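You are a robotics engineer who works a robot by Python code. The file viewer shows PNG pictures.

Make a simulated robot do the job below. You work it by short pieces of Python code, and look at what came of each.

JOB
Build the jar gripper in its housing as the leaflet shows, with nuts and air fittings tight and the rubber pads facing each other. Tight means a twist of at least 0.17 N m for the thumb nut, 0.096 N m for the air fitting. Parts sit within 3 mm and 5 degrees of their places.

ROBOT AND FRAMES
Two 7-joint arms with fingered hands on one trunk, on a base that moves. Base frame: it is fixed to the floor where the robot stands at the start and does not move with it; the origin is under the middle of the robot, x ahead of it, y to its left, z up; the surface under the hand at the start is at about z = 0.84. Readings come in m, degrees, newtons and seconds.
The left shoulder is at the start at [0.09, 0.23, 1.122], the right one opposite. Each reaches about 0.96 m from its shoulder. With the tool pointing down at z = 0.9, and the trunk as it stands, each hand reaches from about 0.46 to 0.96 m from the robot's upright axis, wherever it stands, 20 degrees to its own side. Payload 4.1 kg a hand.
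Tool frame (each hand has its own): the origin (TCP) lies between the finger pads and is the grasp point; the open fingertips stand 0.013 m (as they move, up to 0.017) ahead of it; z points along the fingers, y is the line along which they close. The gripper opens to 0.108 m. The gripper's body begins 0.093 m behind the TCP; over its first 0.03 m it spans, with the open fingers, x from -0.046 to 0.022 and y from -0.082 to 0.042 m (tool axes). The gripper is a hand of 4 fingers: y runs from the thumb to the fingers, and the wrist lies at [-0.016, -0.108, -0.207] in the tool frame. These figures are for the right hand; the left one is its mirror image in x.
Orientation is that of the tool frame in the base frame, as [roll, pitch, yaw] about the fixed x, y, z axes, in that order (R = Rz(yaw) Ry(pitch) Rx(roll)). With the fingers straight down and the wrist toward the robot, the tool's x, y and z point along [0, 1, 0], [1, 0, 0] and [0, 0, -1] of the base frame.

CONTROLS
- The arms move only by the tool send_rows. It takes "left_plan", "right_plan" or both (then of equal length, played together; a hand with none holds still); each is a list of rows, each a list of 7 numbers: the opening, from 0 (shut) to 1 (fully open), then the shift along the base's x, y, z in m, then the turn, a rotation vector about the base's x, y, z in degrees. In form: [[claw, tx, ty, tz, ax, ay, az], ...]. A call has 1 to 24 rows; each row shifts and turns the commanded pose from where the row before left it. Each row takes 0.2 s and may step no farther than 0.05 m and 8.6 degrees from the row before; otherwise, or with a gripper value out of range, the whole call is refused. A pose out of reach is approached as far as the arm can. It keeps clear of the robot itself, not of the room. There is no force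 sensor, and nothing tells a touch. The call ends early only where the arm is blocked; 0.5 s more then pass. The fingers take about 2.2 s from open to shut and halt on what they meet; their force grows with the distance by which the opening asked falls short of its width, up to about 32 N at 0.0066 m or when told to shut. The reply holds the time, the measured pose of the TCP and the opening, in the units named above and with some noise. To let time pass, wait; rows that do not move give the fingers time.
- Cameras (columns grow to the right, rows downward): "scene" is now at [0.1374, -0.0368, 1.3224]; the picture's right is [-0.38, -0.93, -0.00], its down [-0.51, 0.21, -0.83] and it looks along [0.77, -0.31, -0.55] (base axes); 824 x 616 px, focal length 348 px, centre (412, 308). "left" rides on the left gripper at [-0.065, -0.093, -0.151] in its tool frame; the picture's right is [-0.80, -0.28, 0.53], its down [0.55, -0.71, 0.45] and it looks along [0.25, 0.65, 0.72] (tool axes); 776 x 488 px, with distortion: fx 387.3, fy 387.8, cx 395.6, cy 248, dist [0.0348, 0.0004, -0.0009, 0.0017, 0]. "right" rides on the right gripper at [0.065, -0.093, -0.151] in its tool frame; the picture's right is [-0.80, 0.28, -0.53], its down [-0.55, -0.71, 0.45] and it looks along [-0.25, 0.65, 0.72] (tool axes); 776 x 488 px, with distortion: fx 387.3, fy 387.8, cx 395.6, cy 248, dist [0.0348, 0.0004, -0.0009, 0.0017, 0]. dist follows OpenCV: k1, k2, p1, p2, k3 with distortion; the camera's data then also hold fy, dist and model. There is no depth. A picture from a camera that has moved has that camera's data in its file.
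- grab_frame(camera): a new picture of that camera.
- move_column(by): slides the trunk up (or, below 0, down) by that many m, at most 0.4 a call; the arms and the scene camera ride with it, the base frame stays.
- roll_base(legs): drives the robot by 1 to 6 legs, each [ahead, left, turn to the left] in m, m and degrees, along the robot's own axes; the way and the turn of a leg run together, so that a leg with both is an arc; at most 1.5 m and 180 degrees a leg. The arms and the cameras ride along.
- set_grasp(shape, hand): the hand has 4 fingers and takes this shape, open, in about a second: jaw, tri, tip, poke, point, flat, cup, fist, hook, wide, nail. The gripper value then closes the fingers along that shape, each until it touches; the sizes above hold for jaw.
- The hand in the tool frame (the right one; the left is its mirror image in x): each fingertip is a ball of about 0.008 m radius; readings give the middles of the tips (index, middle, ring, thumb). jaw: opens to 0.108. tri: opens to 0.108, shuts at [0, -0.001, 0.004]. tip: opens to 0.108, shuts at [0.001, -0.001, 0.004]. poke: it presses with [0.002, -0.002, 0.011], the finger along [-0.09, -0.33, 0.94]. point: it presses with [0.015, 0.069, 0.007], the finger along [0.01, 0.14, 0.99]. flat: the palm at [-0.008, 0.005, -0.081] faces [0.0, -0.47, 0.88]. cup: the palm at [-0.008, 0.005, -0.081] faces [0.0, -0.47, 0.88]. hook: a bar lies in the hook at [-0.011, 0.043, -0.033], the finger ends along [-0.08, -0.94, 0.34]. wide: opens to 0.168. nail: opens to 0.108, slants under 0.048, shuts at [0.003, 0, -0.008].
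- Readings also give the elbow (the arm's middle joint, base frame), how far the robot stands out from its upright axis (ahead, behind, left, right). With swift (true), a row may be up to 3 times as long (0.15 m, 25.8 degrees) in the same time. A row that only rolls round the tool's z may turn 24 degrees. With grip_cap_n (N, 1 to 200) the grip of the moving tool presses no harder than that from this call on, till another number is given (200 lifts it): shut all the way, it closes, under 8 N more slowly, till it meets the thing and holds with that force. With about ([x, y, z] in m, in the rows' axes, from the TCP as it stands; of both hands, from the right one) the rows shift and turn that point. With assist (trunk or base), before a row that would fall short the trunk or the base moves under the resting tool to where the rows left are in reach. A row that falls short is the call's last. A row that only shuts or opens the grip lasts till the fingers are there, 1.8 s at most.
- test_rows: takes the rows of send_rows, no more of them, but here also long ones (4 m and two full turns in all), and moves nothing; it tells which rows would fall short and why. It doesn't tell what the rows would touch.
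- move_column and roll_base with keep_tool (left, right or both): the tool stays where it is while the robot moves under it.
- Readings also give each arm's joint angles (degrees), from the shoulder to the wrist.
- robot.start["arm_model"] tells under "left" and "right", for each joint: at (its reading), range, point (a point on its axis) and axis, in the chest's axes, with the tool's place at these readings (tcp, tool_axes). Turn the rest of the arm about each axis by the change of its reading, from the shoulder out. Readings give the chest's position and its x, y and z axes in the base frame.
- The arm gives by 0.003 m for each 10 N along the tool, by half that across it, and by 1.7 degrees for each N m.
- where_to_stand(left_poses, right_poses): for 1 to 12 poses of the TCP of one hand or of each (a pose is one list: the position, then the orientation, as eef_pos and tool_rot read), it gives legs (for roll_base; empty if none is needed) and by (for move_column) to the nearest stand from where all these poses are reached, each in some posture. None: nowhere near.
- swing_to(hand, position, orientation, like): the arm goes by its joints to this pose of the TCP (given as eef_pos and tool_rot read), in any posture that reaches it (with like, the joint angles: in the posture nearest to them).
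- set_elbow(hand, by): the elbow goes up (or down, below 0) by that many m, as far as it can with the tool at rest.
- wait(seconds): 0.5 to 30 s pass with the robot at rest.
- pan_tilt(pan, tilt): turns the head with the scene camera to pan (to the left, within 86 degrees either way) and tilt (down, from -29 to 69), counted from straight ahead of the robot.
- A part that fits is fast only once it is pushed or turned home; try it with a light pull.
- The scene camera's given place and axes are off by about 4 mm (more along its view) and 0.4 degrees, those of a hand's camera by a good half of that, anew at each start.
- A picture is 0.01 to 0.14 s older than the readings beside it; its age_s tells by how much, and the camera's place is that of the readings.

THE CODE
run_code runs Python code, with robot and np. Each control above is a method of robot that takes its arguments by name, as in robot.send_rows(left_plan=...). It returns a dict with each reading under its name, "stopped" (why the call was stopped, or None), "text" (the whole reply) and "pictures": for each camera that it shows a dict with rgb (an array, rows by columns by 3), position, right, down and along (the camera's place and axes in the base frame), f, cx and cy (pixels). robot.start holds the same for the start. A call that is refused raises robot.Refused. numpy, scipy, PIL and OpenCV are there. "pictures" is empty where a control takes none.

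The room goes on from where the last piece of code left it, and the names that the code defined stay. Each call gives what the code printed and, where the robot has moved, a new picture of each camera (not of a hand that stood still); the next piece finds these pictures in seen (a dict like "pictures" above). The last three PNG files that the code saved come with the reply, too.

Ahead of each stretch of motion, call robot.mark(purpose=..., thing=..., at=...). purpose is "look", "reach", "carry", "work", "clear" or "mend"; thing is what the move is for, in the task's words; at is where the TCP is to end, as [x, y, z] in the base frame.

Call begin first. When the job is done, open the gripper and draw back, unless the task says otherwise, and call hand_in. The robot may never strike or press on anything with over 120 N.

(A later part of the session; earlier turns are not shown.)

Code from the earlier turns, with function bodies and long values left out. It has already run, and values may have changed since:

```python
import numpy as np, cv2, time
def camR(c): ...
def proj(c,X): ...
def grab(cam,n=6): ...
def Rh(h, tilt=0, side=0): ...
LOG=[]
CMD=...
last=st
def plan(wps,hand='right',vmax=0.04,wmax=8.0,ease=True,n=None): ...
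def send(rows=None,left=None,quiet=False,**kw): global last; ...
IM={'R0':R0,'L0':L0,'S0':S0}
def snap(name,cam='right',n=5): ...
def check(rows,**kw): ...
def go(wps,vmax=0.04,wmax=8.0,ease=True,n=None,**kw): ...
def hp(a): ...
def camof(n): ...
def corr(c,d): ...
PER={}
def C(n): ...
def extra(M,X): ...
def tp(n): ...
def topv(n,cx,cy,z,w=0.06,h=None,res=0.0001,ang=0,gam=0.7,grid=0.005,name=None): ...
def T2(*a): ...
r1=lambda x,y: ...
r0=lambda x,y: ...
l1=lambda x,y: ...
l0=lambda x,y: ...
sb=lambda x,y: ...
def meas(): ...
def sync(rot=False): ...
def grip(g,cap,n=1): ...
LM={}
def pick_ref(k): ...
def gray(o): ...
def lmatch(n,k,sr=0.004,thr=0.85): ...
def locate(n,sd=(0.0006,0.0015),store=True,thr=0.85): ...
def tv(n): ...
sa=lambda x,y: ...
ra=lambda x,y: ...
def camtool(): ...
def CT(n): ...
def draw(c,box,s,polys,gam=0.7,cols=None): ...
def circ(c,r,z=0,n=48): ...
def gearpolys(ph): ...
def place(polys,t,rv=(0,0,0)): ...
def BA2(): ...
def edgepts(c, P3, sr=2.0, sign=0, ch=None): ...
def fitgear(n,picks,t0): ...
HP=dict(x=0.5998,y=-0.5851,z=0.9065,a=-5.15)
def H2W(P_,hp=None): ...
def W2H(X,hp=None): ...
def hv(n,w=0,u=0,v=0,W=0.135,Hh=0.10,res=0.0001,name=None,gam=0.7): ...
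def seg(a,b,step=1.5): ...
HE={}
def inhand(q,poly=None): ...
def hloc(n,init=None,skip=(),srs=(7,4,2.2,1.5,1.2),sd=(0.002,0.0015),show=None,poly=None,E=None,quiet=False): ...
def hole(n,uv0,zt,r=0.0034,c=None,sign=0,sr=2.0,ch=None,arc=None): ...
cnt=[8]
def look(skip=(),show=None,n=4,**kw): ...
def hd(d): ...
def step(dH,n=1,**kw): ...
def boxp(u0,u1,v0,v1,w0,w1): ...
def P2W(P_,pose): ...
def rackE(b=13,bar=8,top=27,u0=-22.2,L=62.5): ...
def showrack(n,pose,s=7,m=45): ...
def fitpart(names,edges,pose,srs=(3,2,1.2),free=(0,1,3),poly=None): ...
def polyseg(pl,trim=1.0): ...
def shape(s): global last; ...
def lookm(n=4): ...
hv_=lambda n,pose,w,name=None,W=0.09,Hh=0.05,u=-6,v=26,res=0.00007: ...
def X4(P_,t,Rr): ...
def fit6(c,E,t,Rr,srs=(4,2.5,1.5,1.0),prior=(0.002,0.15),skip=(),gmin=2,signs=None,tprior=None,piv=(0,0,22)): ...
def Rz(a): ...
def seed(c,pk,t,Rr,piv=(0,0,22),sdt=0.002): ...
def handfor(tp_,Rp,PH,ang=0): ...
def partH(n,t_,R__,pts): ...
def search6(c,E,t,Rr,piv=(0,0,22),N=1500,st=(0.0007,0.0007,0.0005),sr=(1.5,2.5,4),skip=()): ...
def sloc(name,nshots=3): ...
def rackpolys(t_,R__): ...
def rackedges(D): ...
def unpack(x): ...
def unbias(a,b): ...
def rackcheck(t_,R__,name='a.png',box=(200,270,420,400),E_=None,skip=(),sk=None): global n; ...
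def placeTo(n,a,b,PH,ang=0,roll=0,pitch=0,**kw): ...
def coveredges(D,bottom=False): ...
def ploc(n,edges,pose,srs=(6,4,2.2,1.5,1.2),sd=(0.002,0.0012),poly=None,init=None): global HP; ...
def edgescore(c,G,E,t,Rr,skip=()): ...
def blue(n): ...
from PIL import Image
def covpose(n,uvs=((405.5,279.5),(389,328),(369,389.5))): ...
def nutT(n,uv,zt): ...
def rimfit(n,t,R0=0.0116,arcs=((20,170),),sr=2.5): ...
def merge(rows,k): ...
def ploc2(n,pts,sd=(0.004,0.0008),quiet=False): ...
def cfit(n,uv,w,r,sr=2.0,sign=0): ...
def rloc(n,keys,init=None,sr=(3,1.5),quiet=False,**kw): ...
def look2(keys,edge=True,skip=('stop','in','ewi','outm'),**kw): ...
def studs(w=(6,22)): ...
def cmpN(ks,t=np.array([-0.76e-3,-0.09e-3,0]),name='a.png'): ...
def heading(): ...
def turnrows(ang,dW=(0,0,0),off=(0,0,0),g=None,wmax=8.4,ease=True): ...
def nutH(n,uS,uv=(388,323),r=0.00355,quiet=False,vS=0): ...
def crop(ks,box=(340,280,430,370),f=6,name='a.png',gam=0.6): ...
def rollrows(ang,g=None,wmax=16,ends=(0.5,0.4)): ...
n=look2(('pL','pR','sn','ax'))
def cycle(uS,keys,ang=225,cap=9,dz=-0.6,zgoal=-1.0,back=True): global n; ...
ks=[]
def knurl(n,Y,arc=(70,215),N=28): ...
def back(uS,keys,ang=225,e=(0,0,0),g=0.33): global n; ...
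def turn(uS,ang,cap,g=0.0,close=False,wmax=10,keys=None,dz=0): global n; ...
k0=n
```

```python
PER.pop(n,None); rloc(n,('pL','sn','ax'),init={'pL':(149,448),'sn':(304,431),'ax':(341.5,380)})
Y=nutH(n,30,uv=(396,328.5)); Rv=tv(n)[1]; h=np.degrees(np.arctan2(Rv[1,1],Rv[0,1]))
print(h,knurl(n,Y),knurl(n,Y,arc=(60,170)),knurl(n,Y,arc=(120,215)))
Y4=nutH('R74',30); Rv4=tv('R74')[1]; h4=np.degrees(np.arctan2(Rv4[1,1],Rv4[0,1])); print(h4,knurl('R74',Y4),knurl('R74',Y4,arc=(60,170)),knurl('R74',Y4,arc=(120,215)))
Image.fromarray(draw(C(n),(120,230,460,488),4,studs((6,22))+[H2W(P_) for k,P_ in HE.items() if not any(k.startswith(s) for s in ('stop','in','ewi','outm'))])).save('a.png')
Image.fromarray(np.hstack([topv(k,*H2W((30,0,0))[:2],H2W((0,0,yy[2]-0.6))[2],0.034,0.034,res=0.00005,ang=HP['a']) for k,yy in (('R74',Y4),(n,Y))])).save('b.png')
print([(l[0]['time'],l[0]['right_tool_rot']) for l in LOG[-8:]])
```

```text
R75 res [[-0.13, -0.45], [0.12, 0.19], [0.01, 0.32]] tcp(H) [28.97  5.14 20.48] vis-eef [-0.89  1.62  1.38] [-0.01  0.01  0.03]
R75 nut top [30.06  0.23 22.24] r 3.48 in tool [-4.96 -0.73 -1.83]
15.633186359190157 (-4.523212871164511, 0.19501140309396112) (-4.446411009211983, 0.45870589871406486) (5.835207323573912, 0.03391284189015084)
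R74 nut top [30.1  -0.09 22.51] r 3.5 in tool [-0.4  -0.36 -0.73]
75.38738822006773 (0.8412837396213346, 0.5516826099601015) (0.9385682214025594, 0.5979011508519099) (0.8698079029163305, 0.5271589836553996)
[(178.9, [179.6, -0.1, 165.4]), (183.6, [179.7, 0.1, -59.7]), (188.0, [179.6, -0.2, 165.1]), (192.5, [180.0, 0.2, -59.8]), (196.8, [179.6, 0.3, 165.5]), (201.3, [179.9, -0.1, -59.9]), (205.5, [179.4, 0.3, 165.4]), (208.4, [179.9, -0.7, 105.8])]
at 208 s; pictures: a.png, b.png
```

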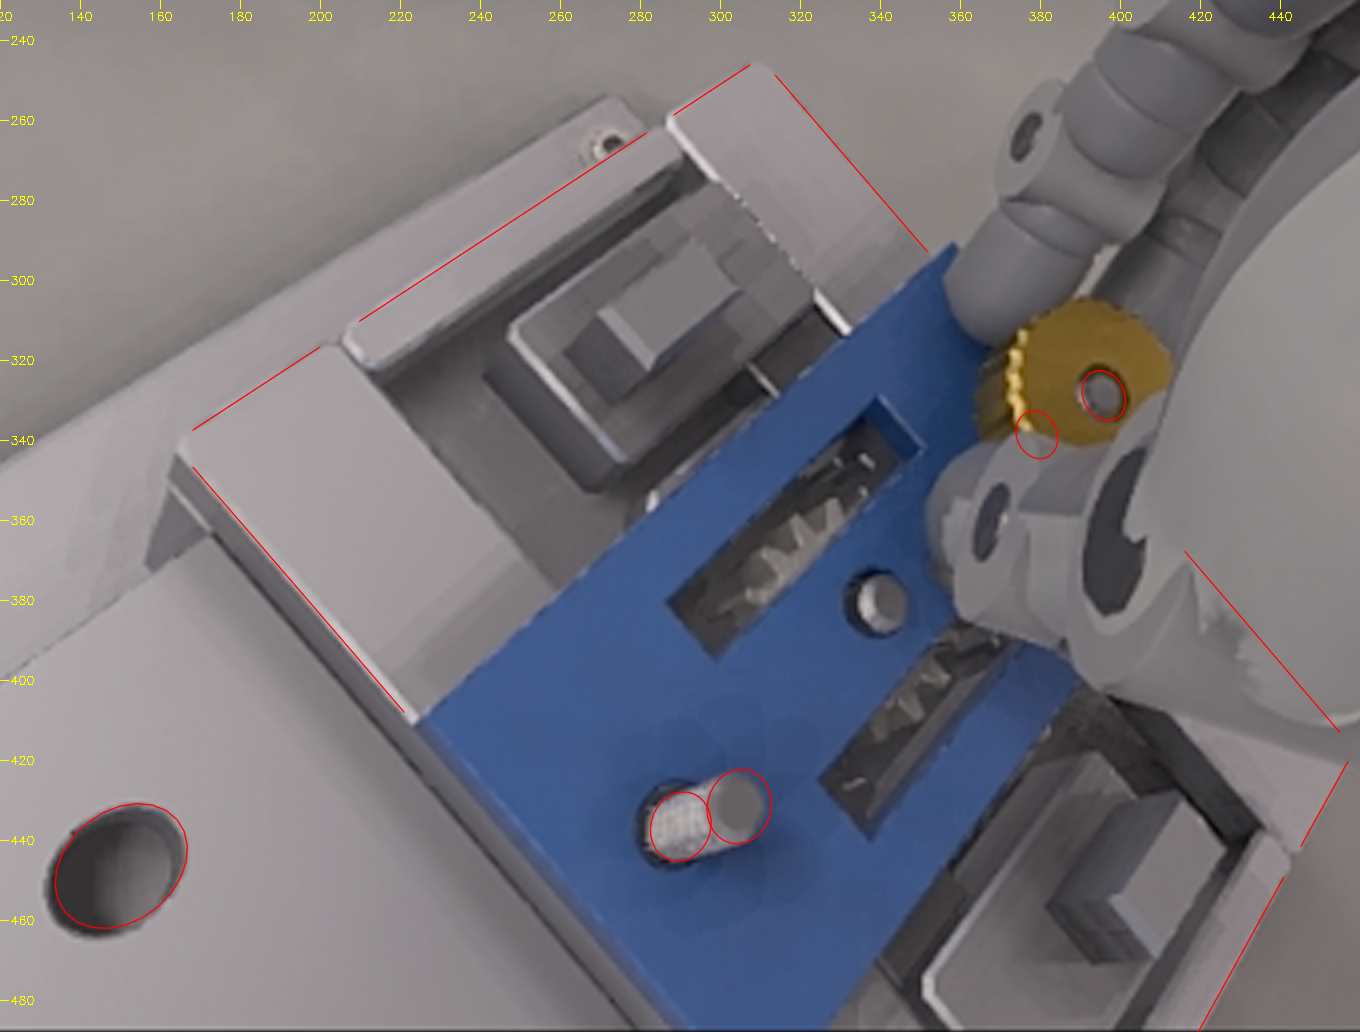

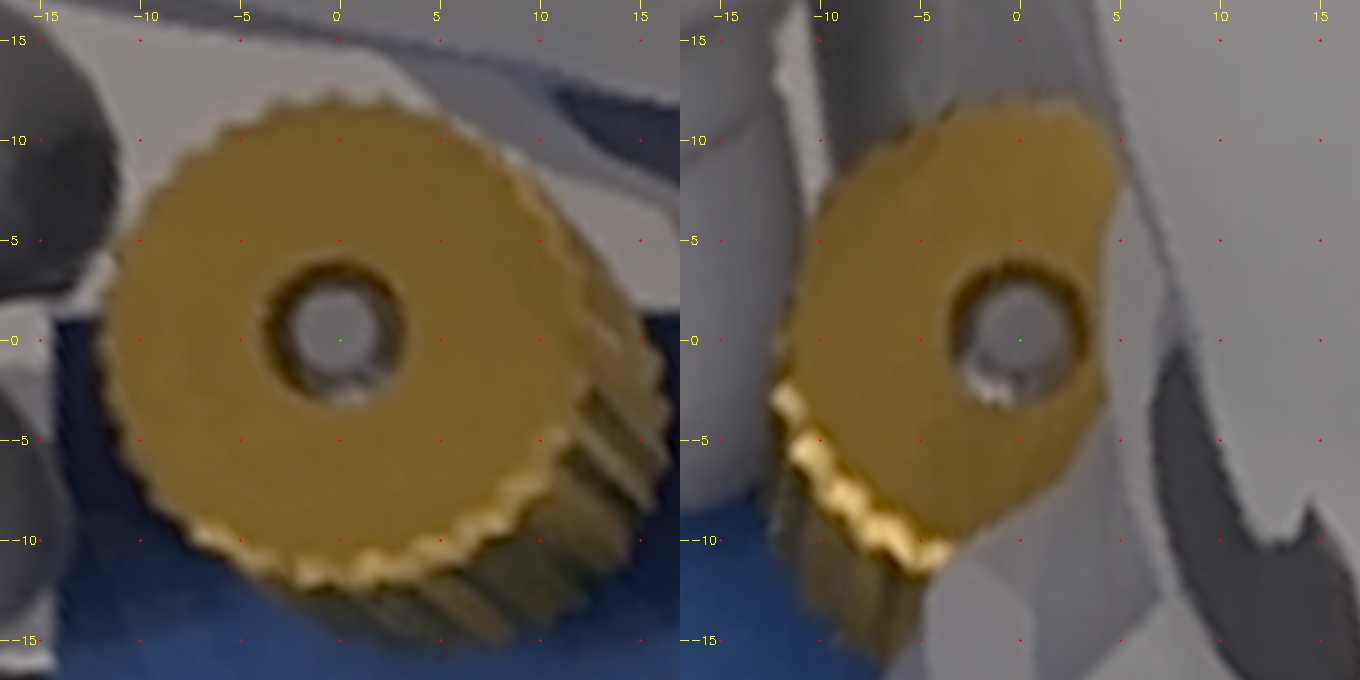

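```python
def lookp(keys,prev):
    """look, seeding the camera correction from the previous picture"""
    cnt[0]+=1; nme='R%d'%cnt[0]; snap(nme,n=5); base=C(nme); d=np.zeros(6)
    off=tv(prev)[0]-np.array(IM[prev]['state']['right_eef_pos']); d[:3]=camR(base).T@(np.array(last['right_eef_pos'])+off-tp(nme)[0]); PER[nme]=d
    rloc(nme,keys,sr=(4,2.5,1.5),quiet=True); return nme
def nutstate(n,uS,wtop,arc=(60,170)):
    uv=proj(C(n),H2W((uS,0,wtop))[None])[0]; Y=nutH(n,uS,uv=uv,quiet=True); p,Rv=tv(n); h=np.degrees(np.arctan2(Rv[1,1],Rv[0,1])); k=knurl(n,Y,arc=arc)
    print(n,'top',Y.round(2),'in tool',((H2W(Y)-p)@Rv*1e3).round(1),'head',round(h,2),'lag',round(h-heading(),2),'knurl amp',round(k[1],2),'world',round((h-k[0])%(360/28),1),np.round(np.array(last['right_fingertips'])[[0,1,3]]*1e3,1).tolist(),last['right_grip_width']); return Y
nutstate(n,30,22.2); ks=[n]
for i in range(3):
    d=-CMD['right']['R'][:,0]*0.0012
    send([[0.0,*map(float,d),0,0,-7.0]],quiet=True)
    n=lookp(('pL','sn','ax'),n); nutstate(n,30,22.2); ks.append(n)
crop(ks,(345,280,425,360),5)
```

```text
R75 top [30.06  0.24 22.28] in tool [-4.9 -0.7 -1.9] head 15.63 lag 0.63 knurl amp 0.47 world 7.2 [[9.3, 9.2, 3.5], [-9.8, 16.6, 5.5], [-0.4, -16.8, 3.0]] 0.0156
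drop pL 6.000029212060503
drop sn 2.5623389287747442
drop pL 5.580214091598088
R76 top [30.03  0.08 22.19] in tool [-2.5 -0.7 -1.5] head 8.31 lag 0.31 knurl amp 0.6 world 6.2 [[10.0, 11.6, 4.0], [-8.6, 16.6, 4.4], [-0.4, -16.8, 3.0]] 0.0151
drop pL 6.922605981243515
drop sn 2.5044130031636067
drop pL 6.531342043166215
drop sn 2.483570421591621
drop pL 6.249136798504766
drop sn 2.503908185013573
R77 top [30.03  0.07 21.39] in tool [-1.9 -0.9 -2.2] head 1.44 lag 0.44 knurl amp 0.68 world 6.3 [[10.0, 11.6, 4.0], [-10.6, 15.7, 4.4], [-0.4, -16.8, 3.0]] 0.0152
drop pL 6.990770202583132
drop pL 6.5298446993357215
drop sn 2.4777054936910266
drop pL 6.26334032293551
R78 top [29.81 -0.29 20.78] in tool [-1.7 -2.5 -4.3] head -5.15 lag 0.85 knurl amp 0.57 world 6.2 [[10.6, 11.0, 2.8], [-10.6, 15.7, 4.4], [0.1, -18.2, 4.0]] 0.0153
at 211 s; pictures: scene, right, a.png
```

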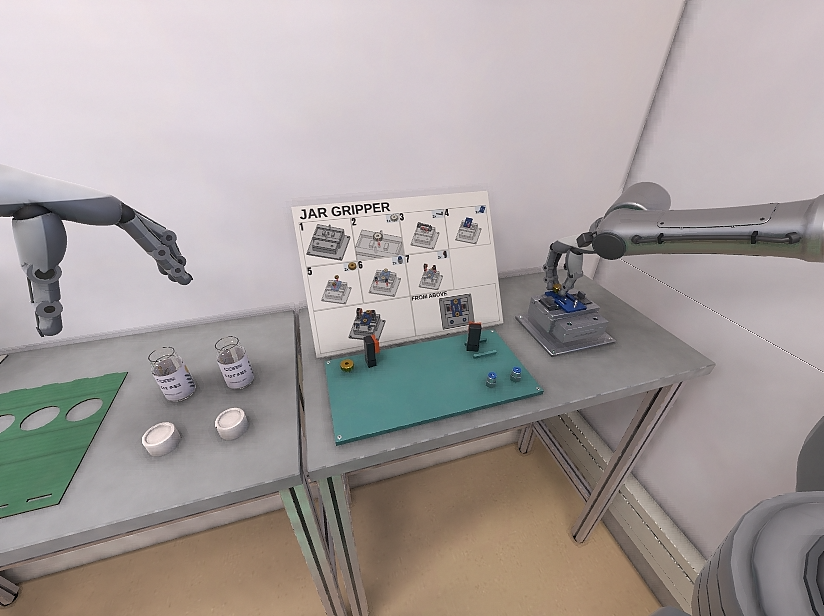

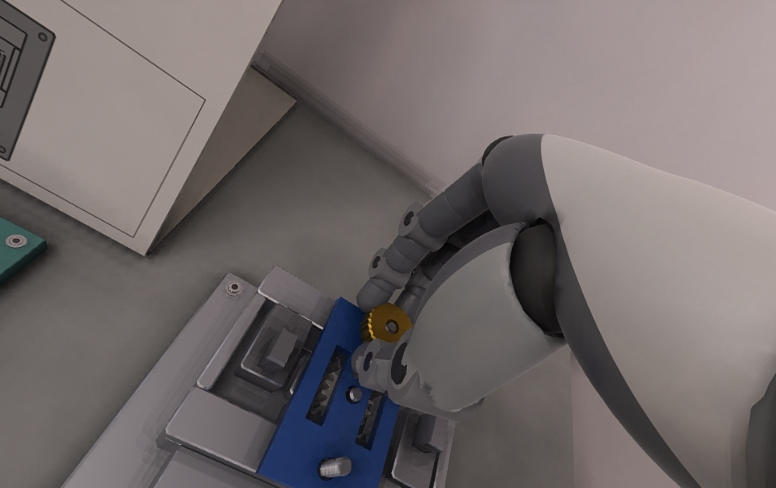

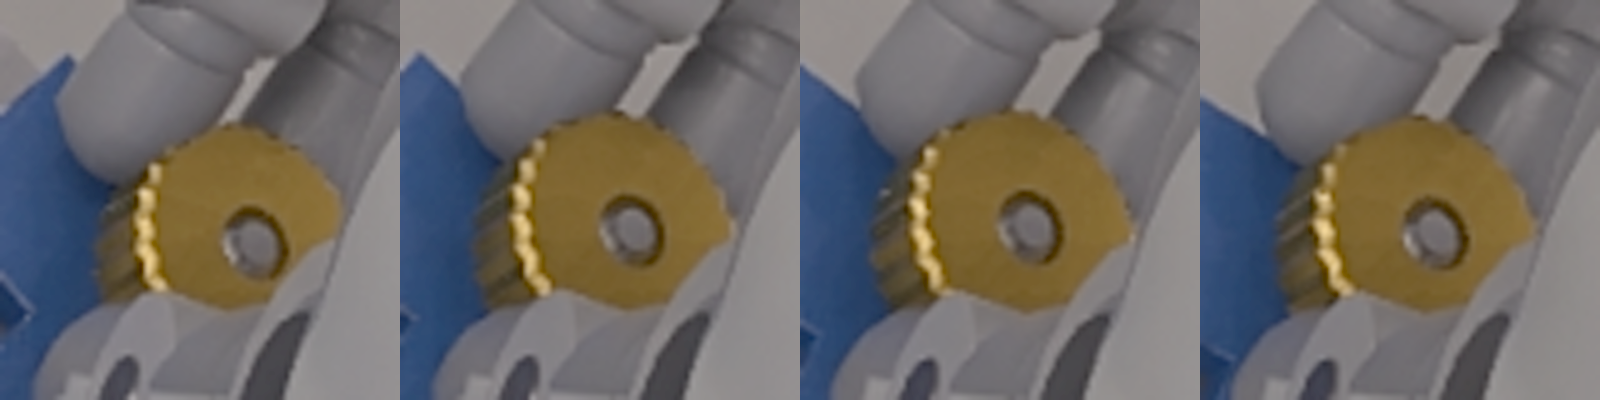

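```python
def looke(prev,skip=('stop','in','ewi','outm'),**kw):
    cnt[0]+=1; nme='R%d'%cnt[0]; snap(nme,n=5)
    off=tv(prev)[0]-np.array(IM[prev]['state']['right_eef_pos'])
    hloc(nme,init=W2H(np.array(last['right_eef_pos'])+off)-W2H(tp(nme)[0]),skip=skip,quiet=True,**kw); return nme
for k in ('R77','R78'):
    hloc(k,init=W2H(np.array(IM[k]['state']['right_eef_pos'])+[-0.001,0.001,0.001])-W2H(tp(k)[0]),skip=('stop','in','ewi','outm','port')); 
nutstate('R78',30,22.2); ks=[n]
send([[0.0,0,0,0,0,0,0]],grip_cap_n=32,quiet=True)
for i in range(3):
    d=-CMD['right']['R'][:,0]*0.0006
    send([[0.0,*map(float,d),0,0,-8.0]],quiet=True)
    n=looke(n,skip=('stop','in','ewi','outm','port')); Y=nutstate(n,30,22.2); ks.append(n); print('   ',last['right_tool_rot'])
crop(ks,(345,280,425,360),5)
```

```text
R77 pts 89 med 0.11 tcp(H) [30.72  2.16 19.83] vis-raw [-0.63  0.35  0.26] vis-eef [-0.71  0.29 -0.87] rot [0.01 0.   0.03]
R78 pts 89 med 0.11 tcp(H) [31.23  2.74 20.03] vis-raw [-1.38  0.2  -0.71] vis-eef [-0.45  0.93  0.93] rot [ 0.   -0.01  0.03]
R78 top [30.07  0.1  22.07] in tool [-2.6 -1.1 -2.1] head -5.18 lag 0.82 knurl amp 0.57 world 6.2 [[10.6, 11.0, 2.8], [-10.6, 15.7, 4.4], [0.1, -18.2, 4.0]] 0.0153
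R79 top [30.09  0.1  22.08] in tool [-1.7 -1.5 -2.1] head -13.34 lag 0.66 knurl amp 0.66 world 6.2 [[11.5, 9.0, 3.9], [-6.2, 16.2, 4.3], [0.0, -17.5, 1.8]] 0.0125
    [179.9, -0.5, 76.7]
R80 top [30.24  0.2  22.36] in tool [-3.7 -1.3 -2. ] head -20.99 lag 1.01 knurl amp 0.54 world 3.2 [[10.1, 8.5, 3.5], [-9.9, 16.8, 4.6], [0.0, -17.5, 1.8]] 0.0131
    [179.8, -0.5, 69.0]
R81 top [30.29  0.18 22.19] in tool [-3.7 -1.  -2.2] head -28.75 lag 1.25 knurl amp 0.56 world 12.2 [[10.1, 8.5, 3.5], [-5.9, 15.9, 4.6], [0.0, -17.5, 1.8]] 0.0127
    [179.7, -0.6, 61.3]
at 214 s; pictures: scene, right, a.png
```

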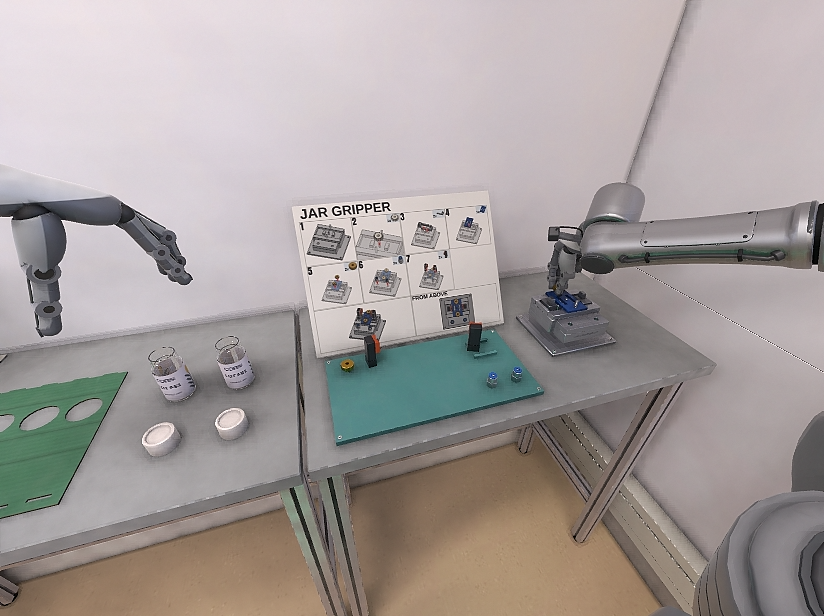

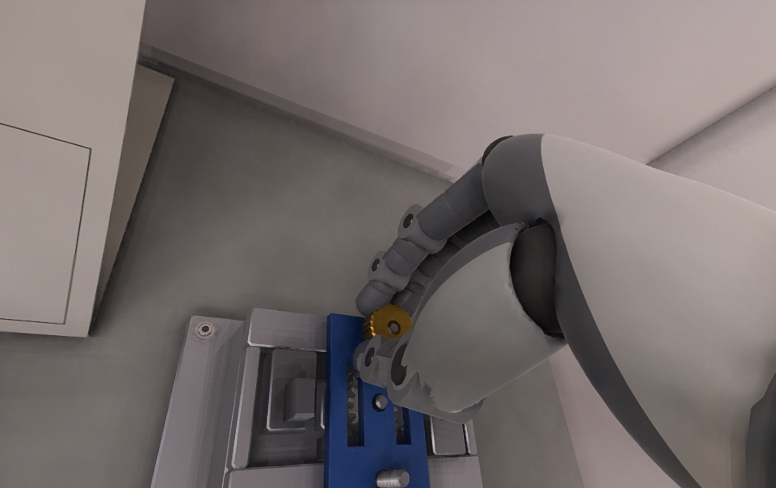

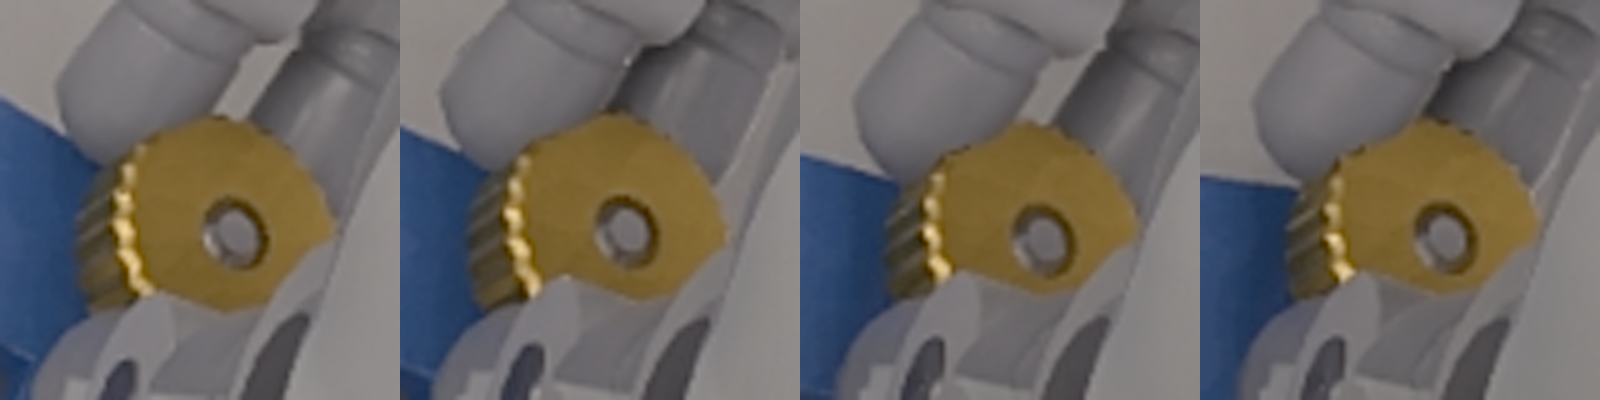

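```python
robot.mark(purpose='clear',thing='thumb nut',at=[0.626,-0.58,0.965])
send([[0.36,0,0,0,0,0,0]],grip_cap_n=9,quiet=True)
CMD['right']['p']=np.array(last['right_eef_pos'])+[-0.001,0.0005,0.001]; p=CMD['right']['p'].copy()
hN=22
wps=[(p+[0,0,0.022],None,0.37),((0.622,-0.55,0.968),Rh(-24),0.38),((0.605,-0.33,0.975),Rh(0),0.38),((0.622,-0.125,0.955),Rh(hN-2),0.38),((0.6255,-0.099,0.93),Rh(hN),0.38),((0.6255,-0.1,0.895),Rh(hN),0.38)]
rows=plan(wps,vmax=0.035); print(len(rows),check(rows))
robot.mark(purpose='reach',thing='thumb nut',at=[0.6259,-0.1013,0.866])
if check(rows): send(rows)
n=lookm(); print(last['right_fingertips'])
s=grab('scene',5); Image.fromarray(cv2.resize(s['rgb'][290:400,300:420],None,fx=8,fy=8,interpolation=cv2.INTER_CUBIC)).save('a.png')
```

```text
18 True
t 219.8 stop None pos [ 0.6265 -0.1034  0.8947] err mm [ 1.  -3.4 -0.3] rot err [-0.   0.1  0.3] w 0.0397 q [91.8, 60.6, -96.9, 123.8, 51.4, -52.9, 77.9] elb [0.3919, -0.4589, 1.1902]
R82 n 2 ['mat_fl', 'nutL'] rms 0.04 tcp raw [ 0.6265 -0.1022  0.8955] vis-raw mm [ 0.74  0.34 -0.19] rot [0. 0. 0.]
tcp [ 0.6272 -0.1018  0.8953] vis-eef [0.71 1.58 0.57]
[[0.0098, 0.0281, 0.0037], [-0.0088, 0.0281, 0.0039], [-0.0272, -0.008, -0.0599], [-0.0021, -0.0287, 0.0031]]
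at 220 s; pictures: scene, right, a.png
```

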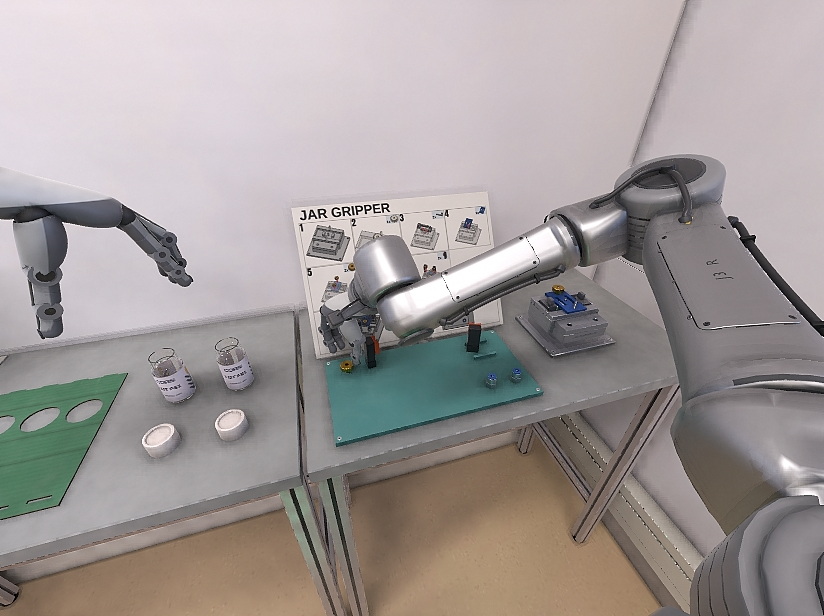

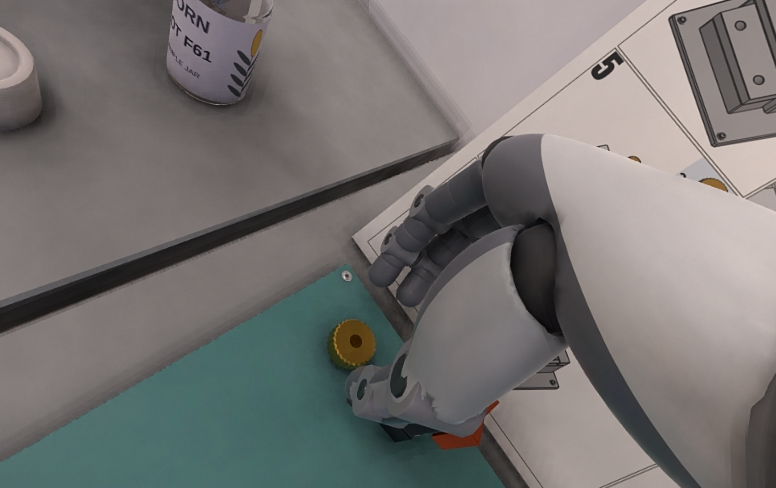

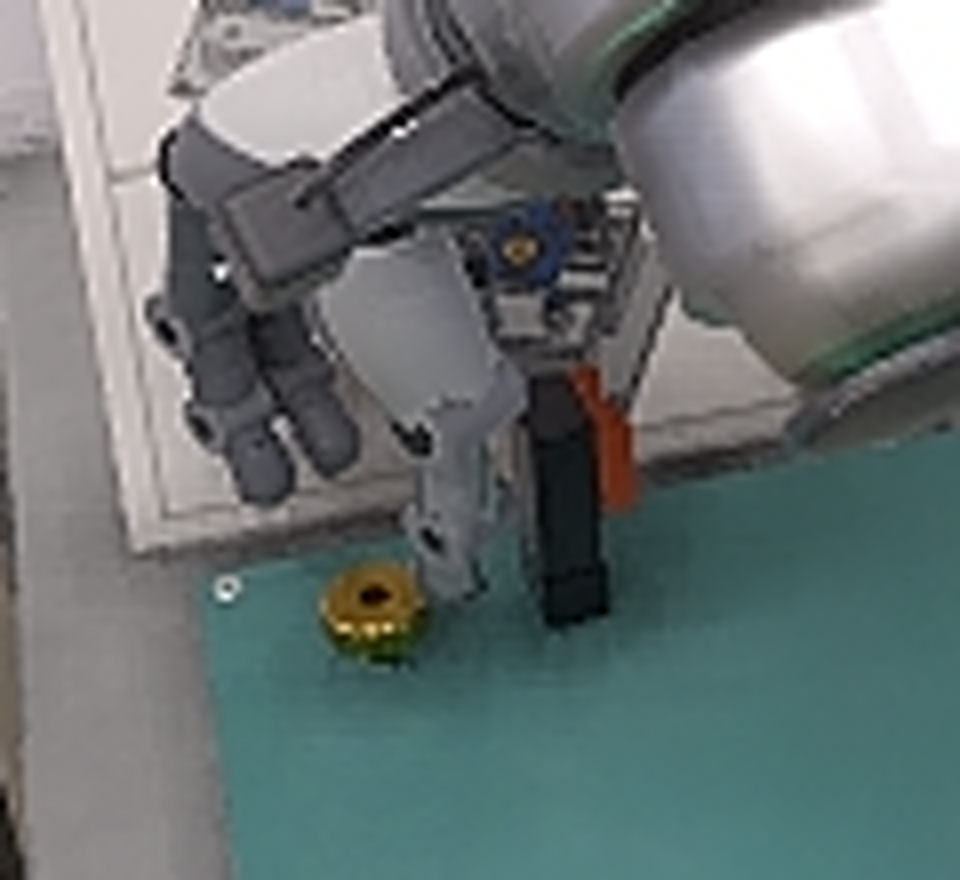

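```python
t,r=hole(n,(356,341),0.8663,0.0036,c=C(n),sr=2); print(t,r)
CMD['right']['p']=tv(n)[0]
go([((t[0],t[1]+0.0005,0.881),Rh(15),0.35),((t[0],t[1]+0.0003,0.8662),Rh(15),0.31)],vmax=0.008)
grip(0.1,9)
LM.pop('nutL',None)
n=lookm()
zt=tv(n)[0][2]-0.8663; tN=nutT(n,(388,322.5),zt)
s=grab('scene',5); Image.fromarray(cv2.resize(s['rgb'][290:400,300:420],None,fx=8,fy=8,interpolation=cv2.INTER_CUBIC)).save('a.png')
Image.fromarray(draw(CT(n),(340,280,430,370),8,[circ(tN,0.012,zt+0.0008,48),circ(tN,0.0036,zt,48),circ(tN,0.012,zt+0.0103,48)])).save('b.png')
```

```text
[ 0.626  -0.1013  0.8663] 0.003538108236956328
t 221.1 stop None pos [ 0.6262 -0.1013  0.8645] err mm [ 0.2 -0.3 -1.7] rot err [-0.1 -0.   0.3] w 0.0335 q [88.0, 57.8, -96.9, 123.8, 45.1, -58.7, 87.2] elb [0.4011, -0.4532, 1.1676]
t 222.4 stop None pos [ 0.626  -0.1016  0.8647] err mm [ 0.  -0.6 -1.5] rot err [-0.1 -0.   0.3] w 0.0188 q [88.0, 57.9, -96.9, 123.8, 45.1, -58.7, 87.2] elb [0.4011, -0.4532, 1.1676]
[[0.0096, 0.0158, 0.0043], [-0.009, 0.0172, 0.0035], [-0.0272, -0.0067, -0.0653], [-0.0002, -0.0158, 0.003]]
R83 n 1 ['mat_fl'] rms 0.01 tcp raw [ 0.626  -0.1014  0.8656] vis-raw mm [0.18 0.44 0.14] rot [ 0. -0.  0.]
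tcp [ 0.6262 -0.101   0.8658] vis-eef [0.22 0.65 1.05]
nut bore in tool [-0.58  0.94 -0.55] 3.53
at 222 s; pictures: scene, right, a.png, b.png
```

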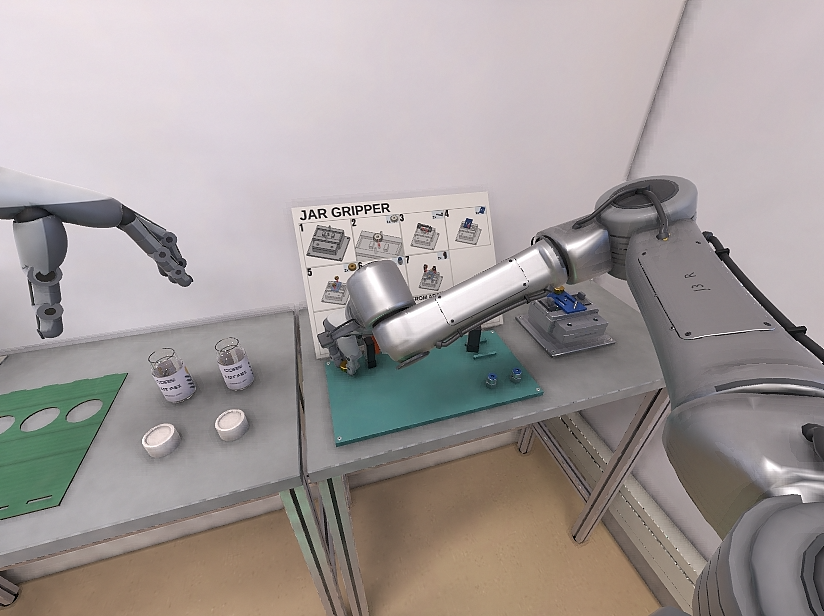

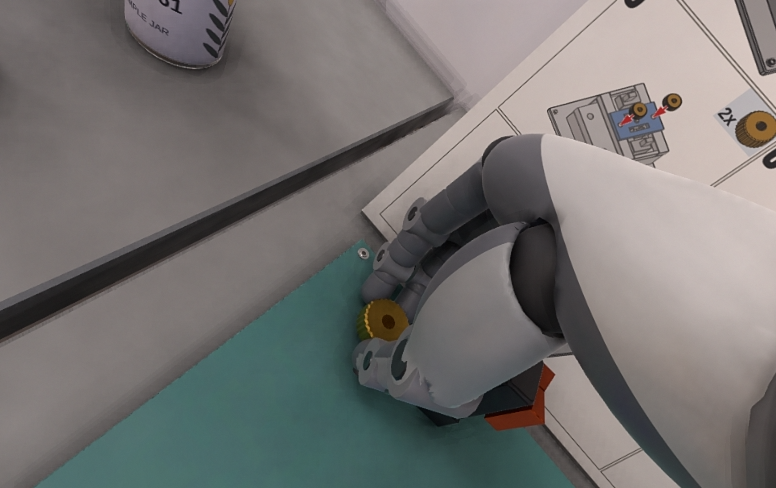

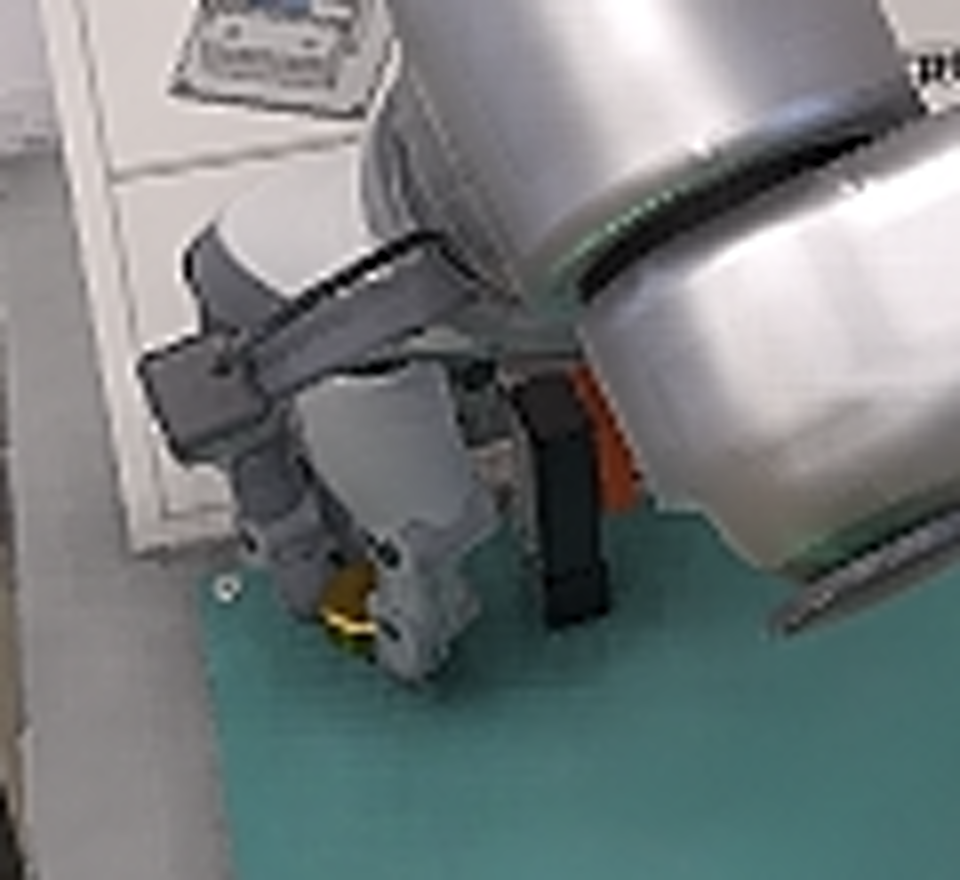

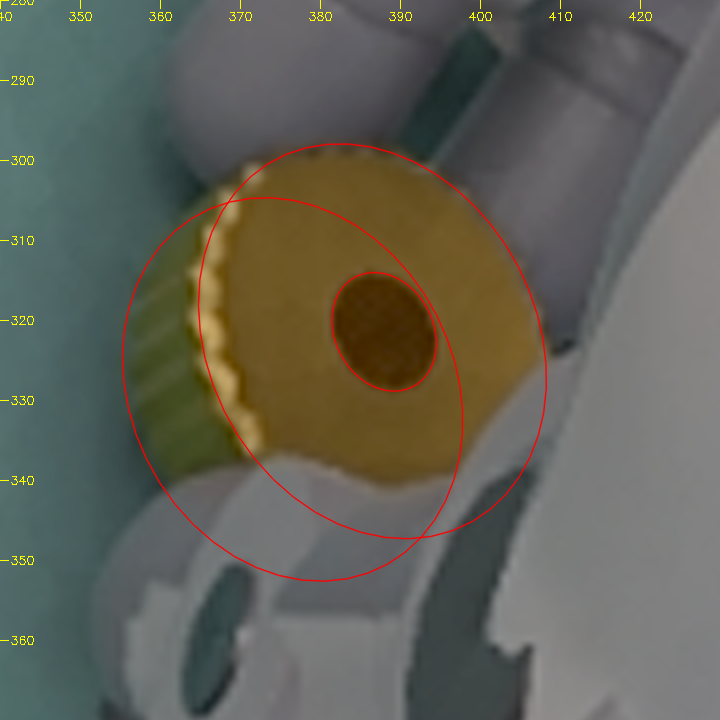

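```python
CMD['right']['p']=tv(n)[0]
def carrywps(h0):
    Tn=H2W((-30,0,43.5))-Rh(h0)@np.array([-0.0006,0,zt])
    return [((0.6255,-0.099,0.905),None,None),((0.617,-0.108,0.955),Rh(18),None),((0.59,-0.33,0.985),Rh(50),None),(Tn+[0,0.03,0.02],Rh(h0-6),None),(Tn+[0,0.002,0.008],Rh(h0),None),(Tn,Rh(h0),None)]
for h0 in (95,105,115,125):
    rows=plan(carrywps(h0),vmax=0.035,wmax=8.4); mr=merge(rows,2)
    for he in (-165,-180):
        print(h0,he,len(rows),robot.test_rows(right_plan=mr+[[0.1,0,0,-0.02,0,0,0]]+[[0.1,0,0,0,0,0,(he-h0)/10]]*10)['text'].split('\n')[0][:200])
```

```text
95 -165 18 every row is in reach
95 -180 18 every row is in reach
105 -165 18 every row is in reach
105 -180 18 every row is in reach
115 -165 19 every row is in reach
115 -180 19 every row is in reach
125 -165 20 every row is in reach
125 -180 20 every row is in reach
at 222 s; pictures: scene
```

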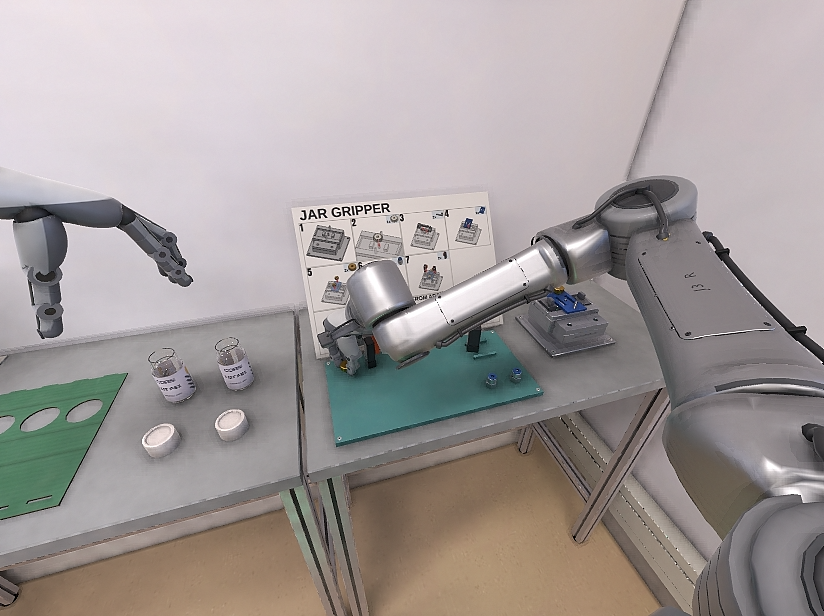

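```python
h0=115
rows=plan(carrywps(h0),vmax=0.035,wmax=8.4)
robot.mark(purpose='carry',thing='thumb nut',at=[float(x) for x in H2W((-30,0,26))])
if check(rows): send(rows)
n=look(skip=('stop','in','ewi','outm'),show='a.png')
tN=nutT(n,(388,322.5),zt); p,Rv=tv(n); print(W2H(p+Rv@tN),last['right_fingertips'])
```

```text
t 227.5 stop None pos [ 0.5701 -0.5833  0.9479] err mm [ 0.7 -0.6 -1.6] rot err [0.2 0.3 0.1] w 0.0178 q [81.5, 76.4, -80.3, 50.9, 134.6, -111.0, -117.0] elb [0.3124, -0.5379, 1.1778]
R84 pts 68 med 0.16 tcp(H) [-31.82  -0.11  43.62] vis-raw [-2.7   2.42  1.35] vis-eef [-2.    0.95  2.22] rot [0.02 0.02 0.02]
nut bore in tool [-1.06 -0.18 -0.55] 3.54
[-30.8131   0.2766  44.1573] [[0.0097, 0.015, 0.0048], [-0.0102, 0.0161, 0.0034], [-0.0281, -0.0043, -0.0707], [-0.0006, -0.0175, 0.0029]]
at 227 s; pictures: scene, right, a.png
```

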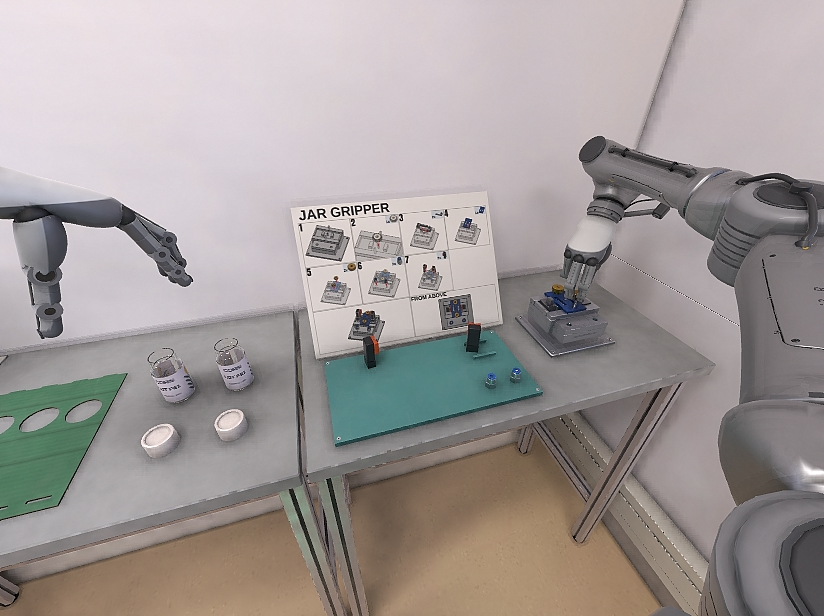

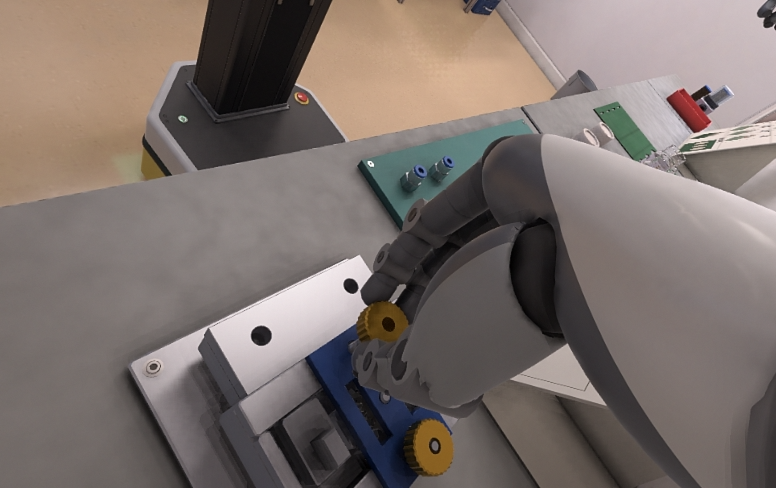

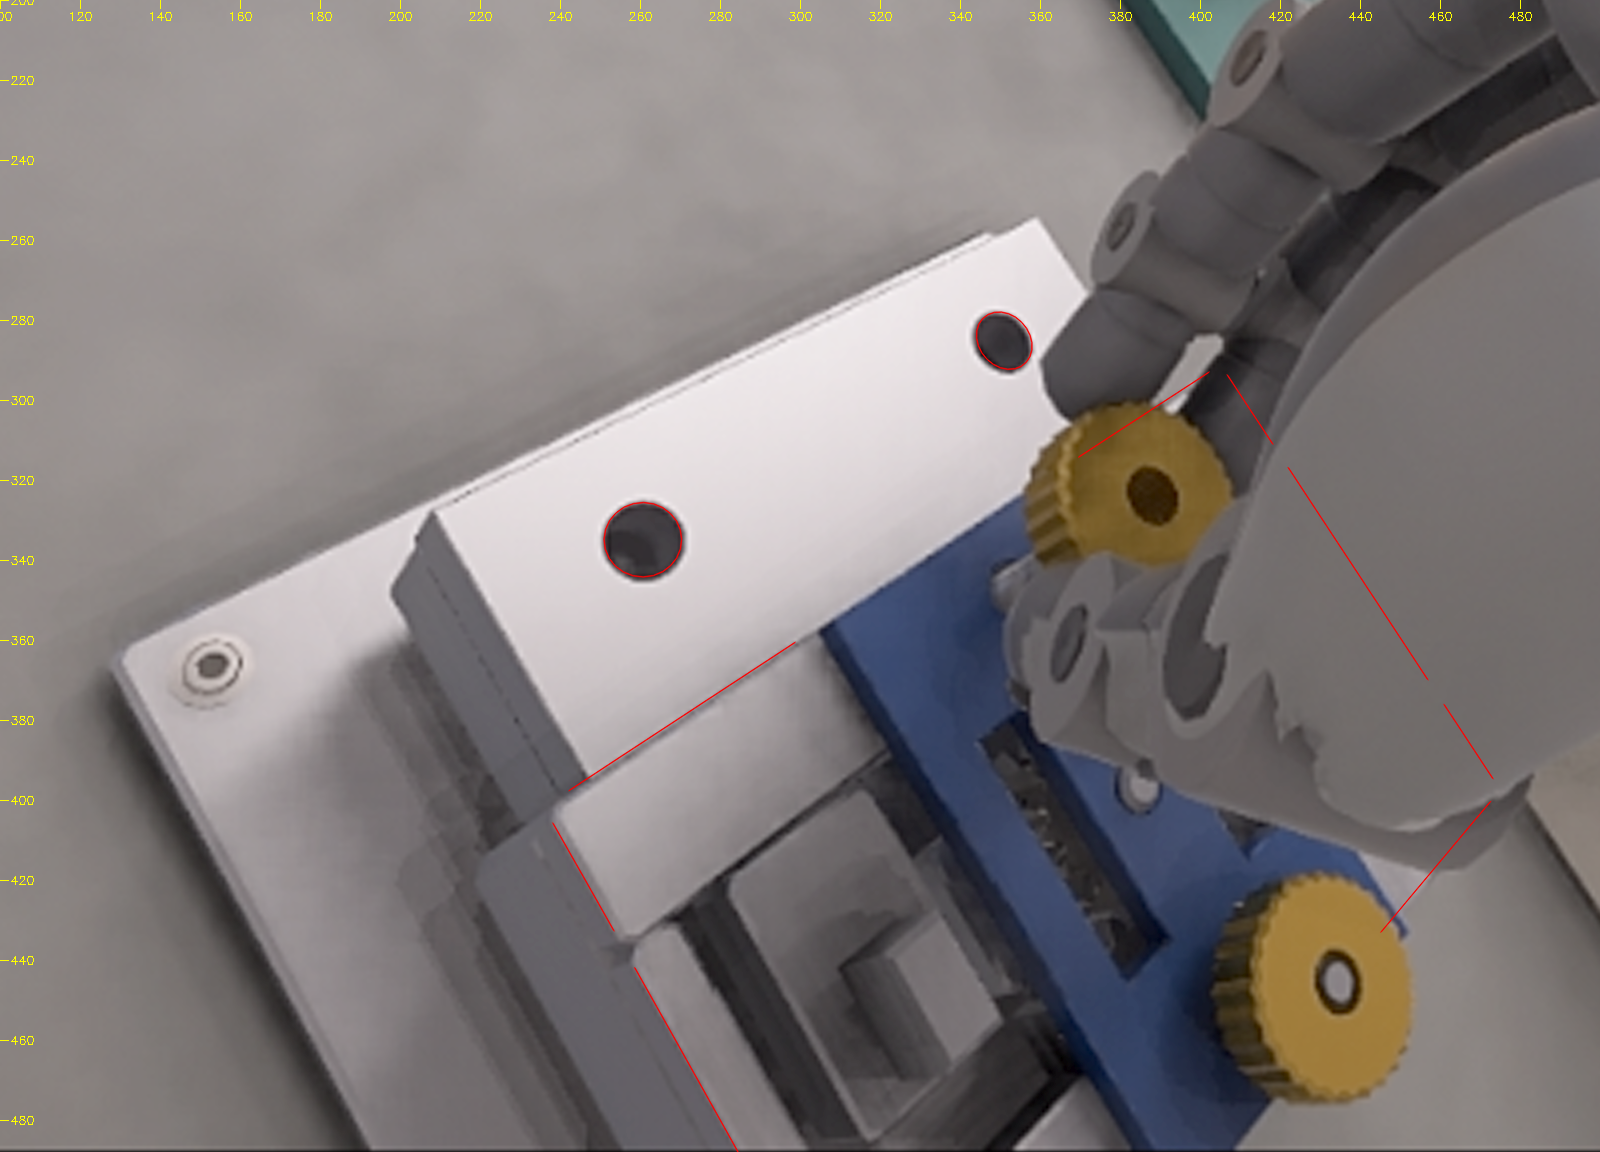

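```python
rloc(n,('pL','pR','sf'),init={'sf':(434.5,445.5)})
p,Rv=tv(n); X=W2H(p+Rv@tN); print(X); CMD['right']['p']=p
Image.fromarray(draw(C(n),(300,260,470,480),5,studs())).save('b.png')
e=np.array([-30-X[0],-X[1]])
step((e[0]*0.7,e[1]*0.7,38.6-X[2]),2)
n=lookp(('pL','pR','sf'),n)
tN=nutT(n,(388,323.5),zt); p,Rv=tv(n); print(W2H(p+Rv@tN),last['right_fingertips'])
Image.fromarray(draw(C(n),(300,260,470,480),5,studs())).save('a.png')
```

```text
R84 res [[0.68, -0.26], [0.02, -0.15], [-0.54, 0.32]] tcp(H) [-32.45  -0.1   43.08] vis-eef [-2.62  1.01  1.68] [0.01 0.03 0.05]
[-31.4424   0.2812  43.6163]
t 228.4 stop None pos [ 0.5716 -0.5839  0.9442] err mm [ 3.1 -1.3 -0.4] rot err [0.2 0.3 0.1] w 0.018 q [81.1, 76.1, -80.2, 50.6, 134.5, -110.9, -117.4] elb [0.3141, -0.5408, 1.1742]
nut bore in tool [-0.74  0.06 -0.55] 3.53
[-30.9564  -0.1694  39.5118] [[0.0093, 0.0149, 0.0037], [-0.0102, 0.0161, 0.0034], [-0.0281, -0.0043, -0.0707], [-0.0006, -0.0175, 0.0029]]
at 228 s; pictures: scene, right, b.png, a.png
```

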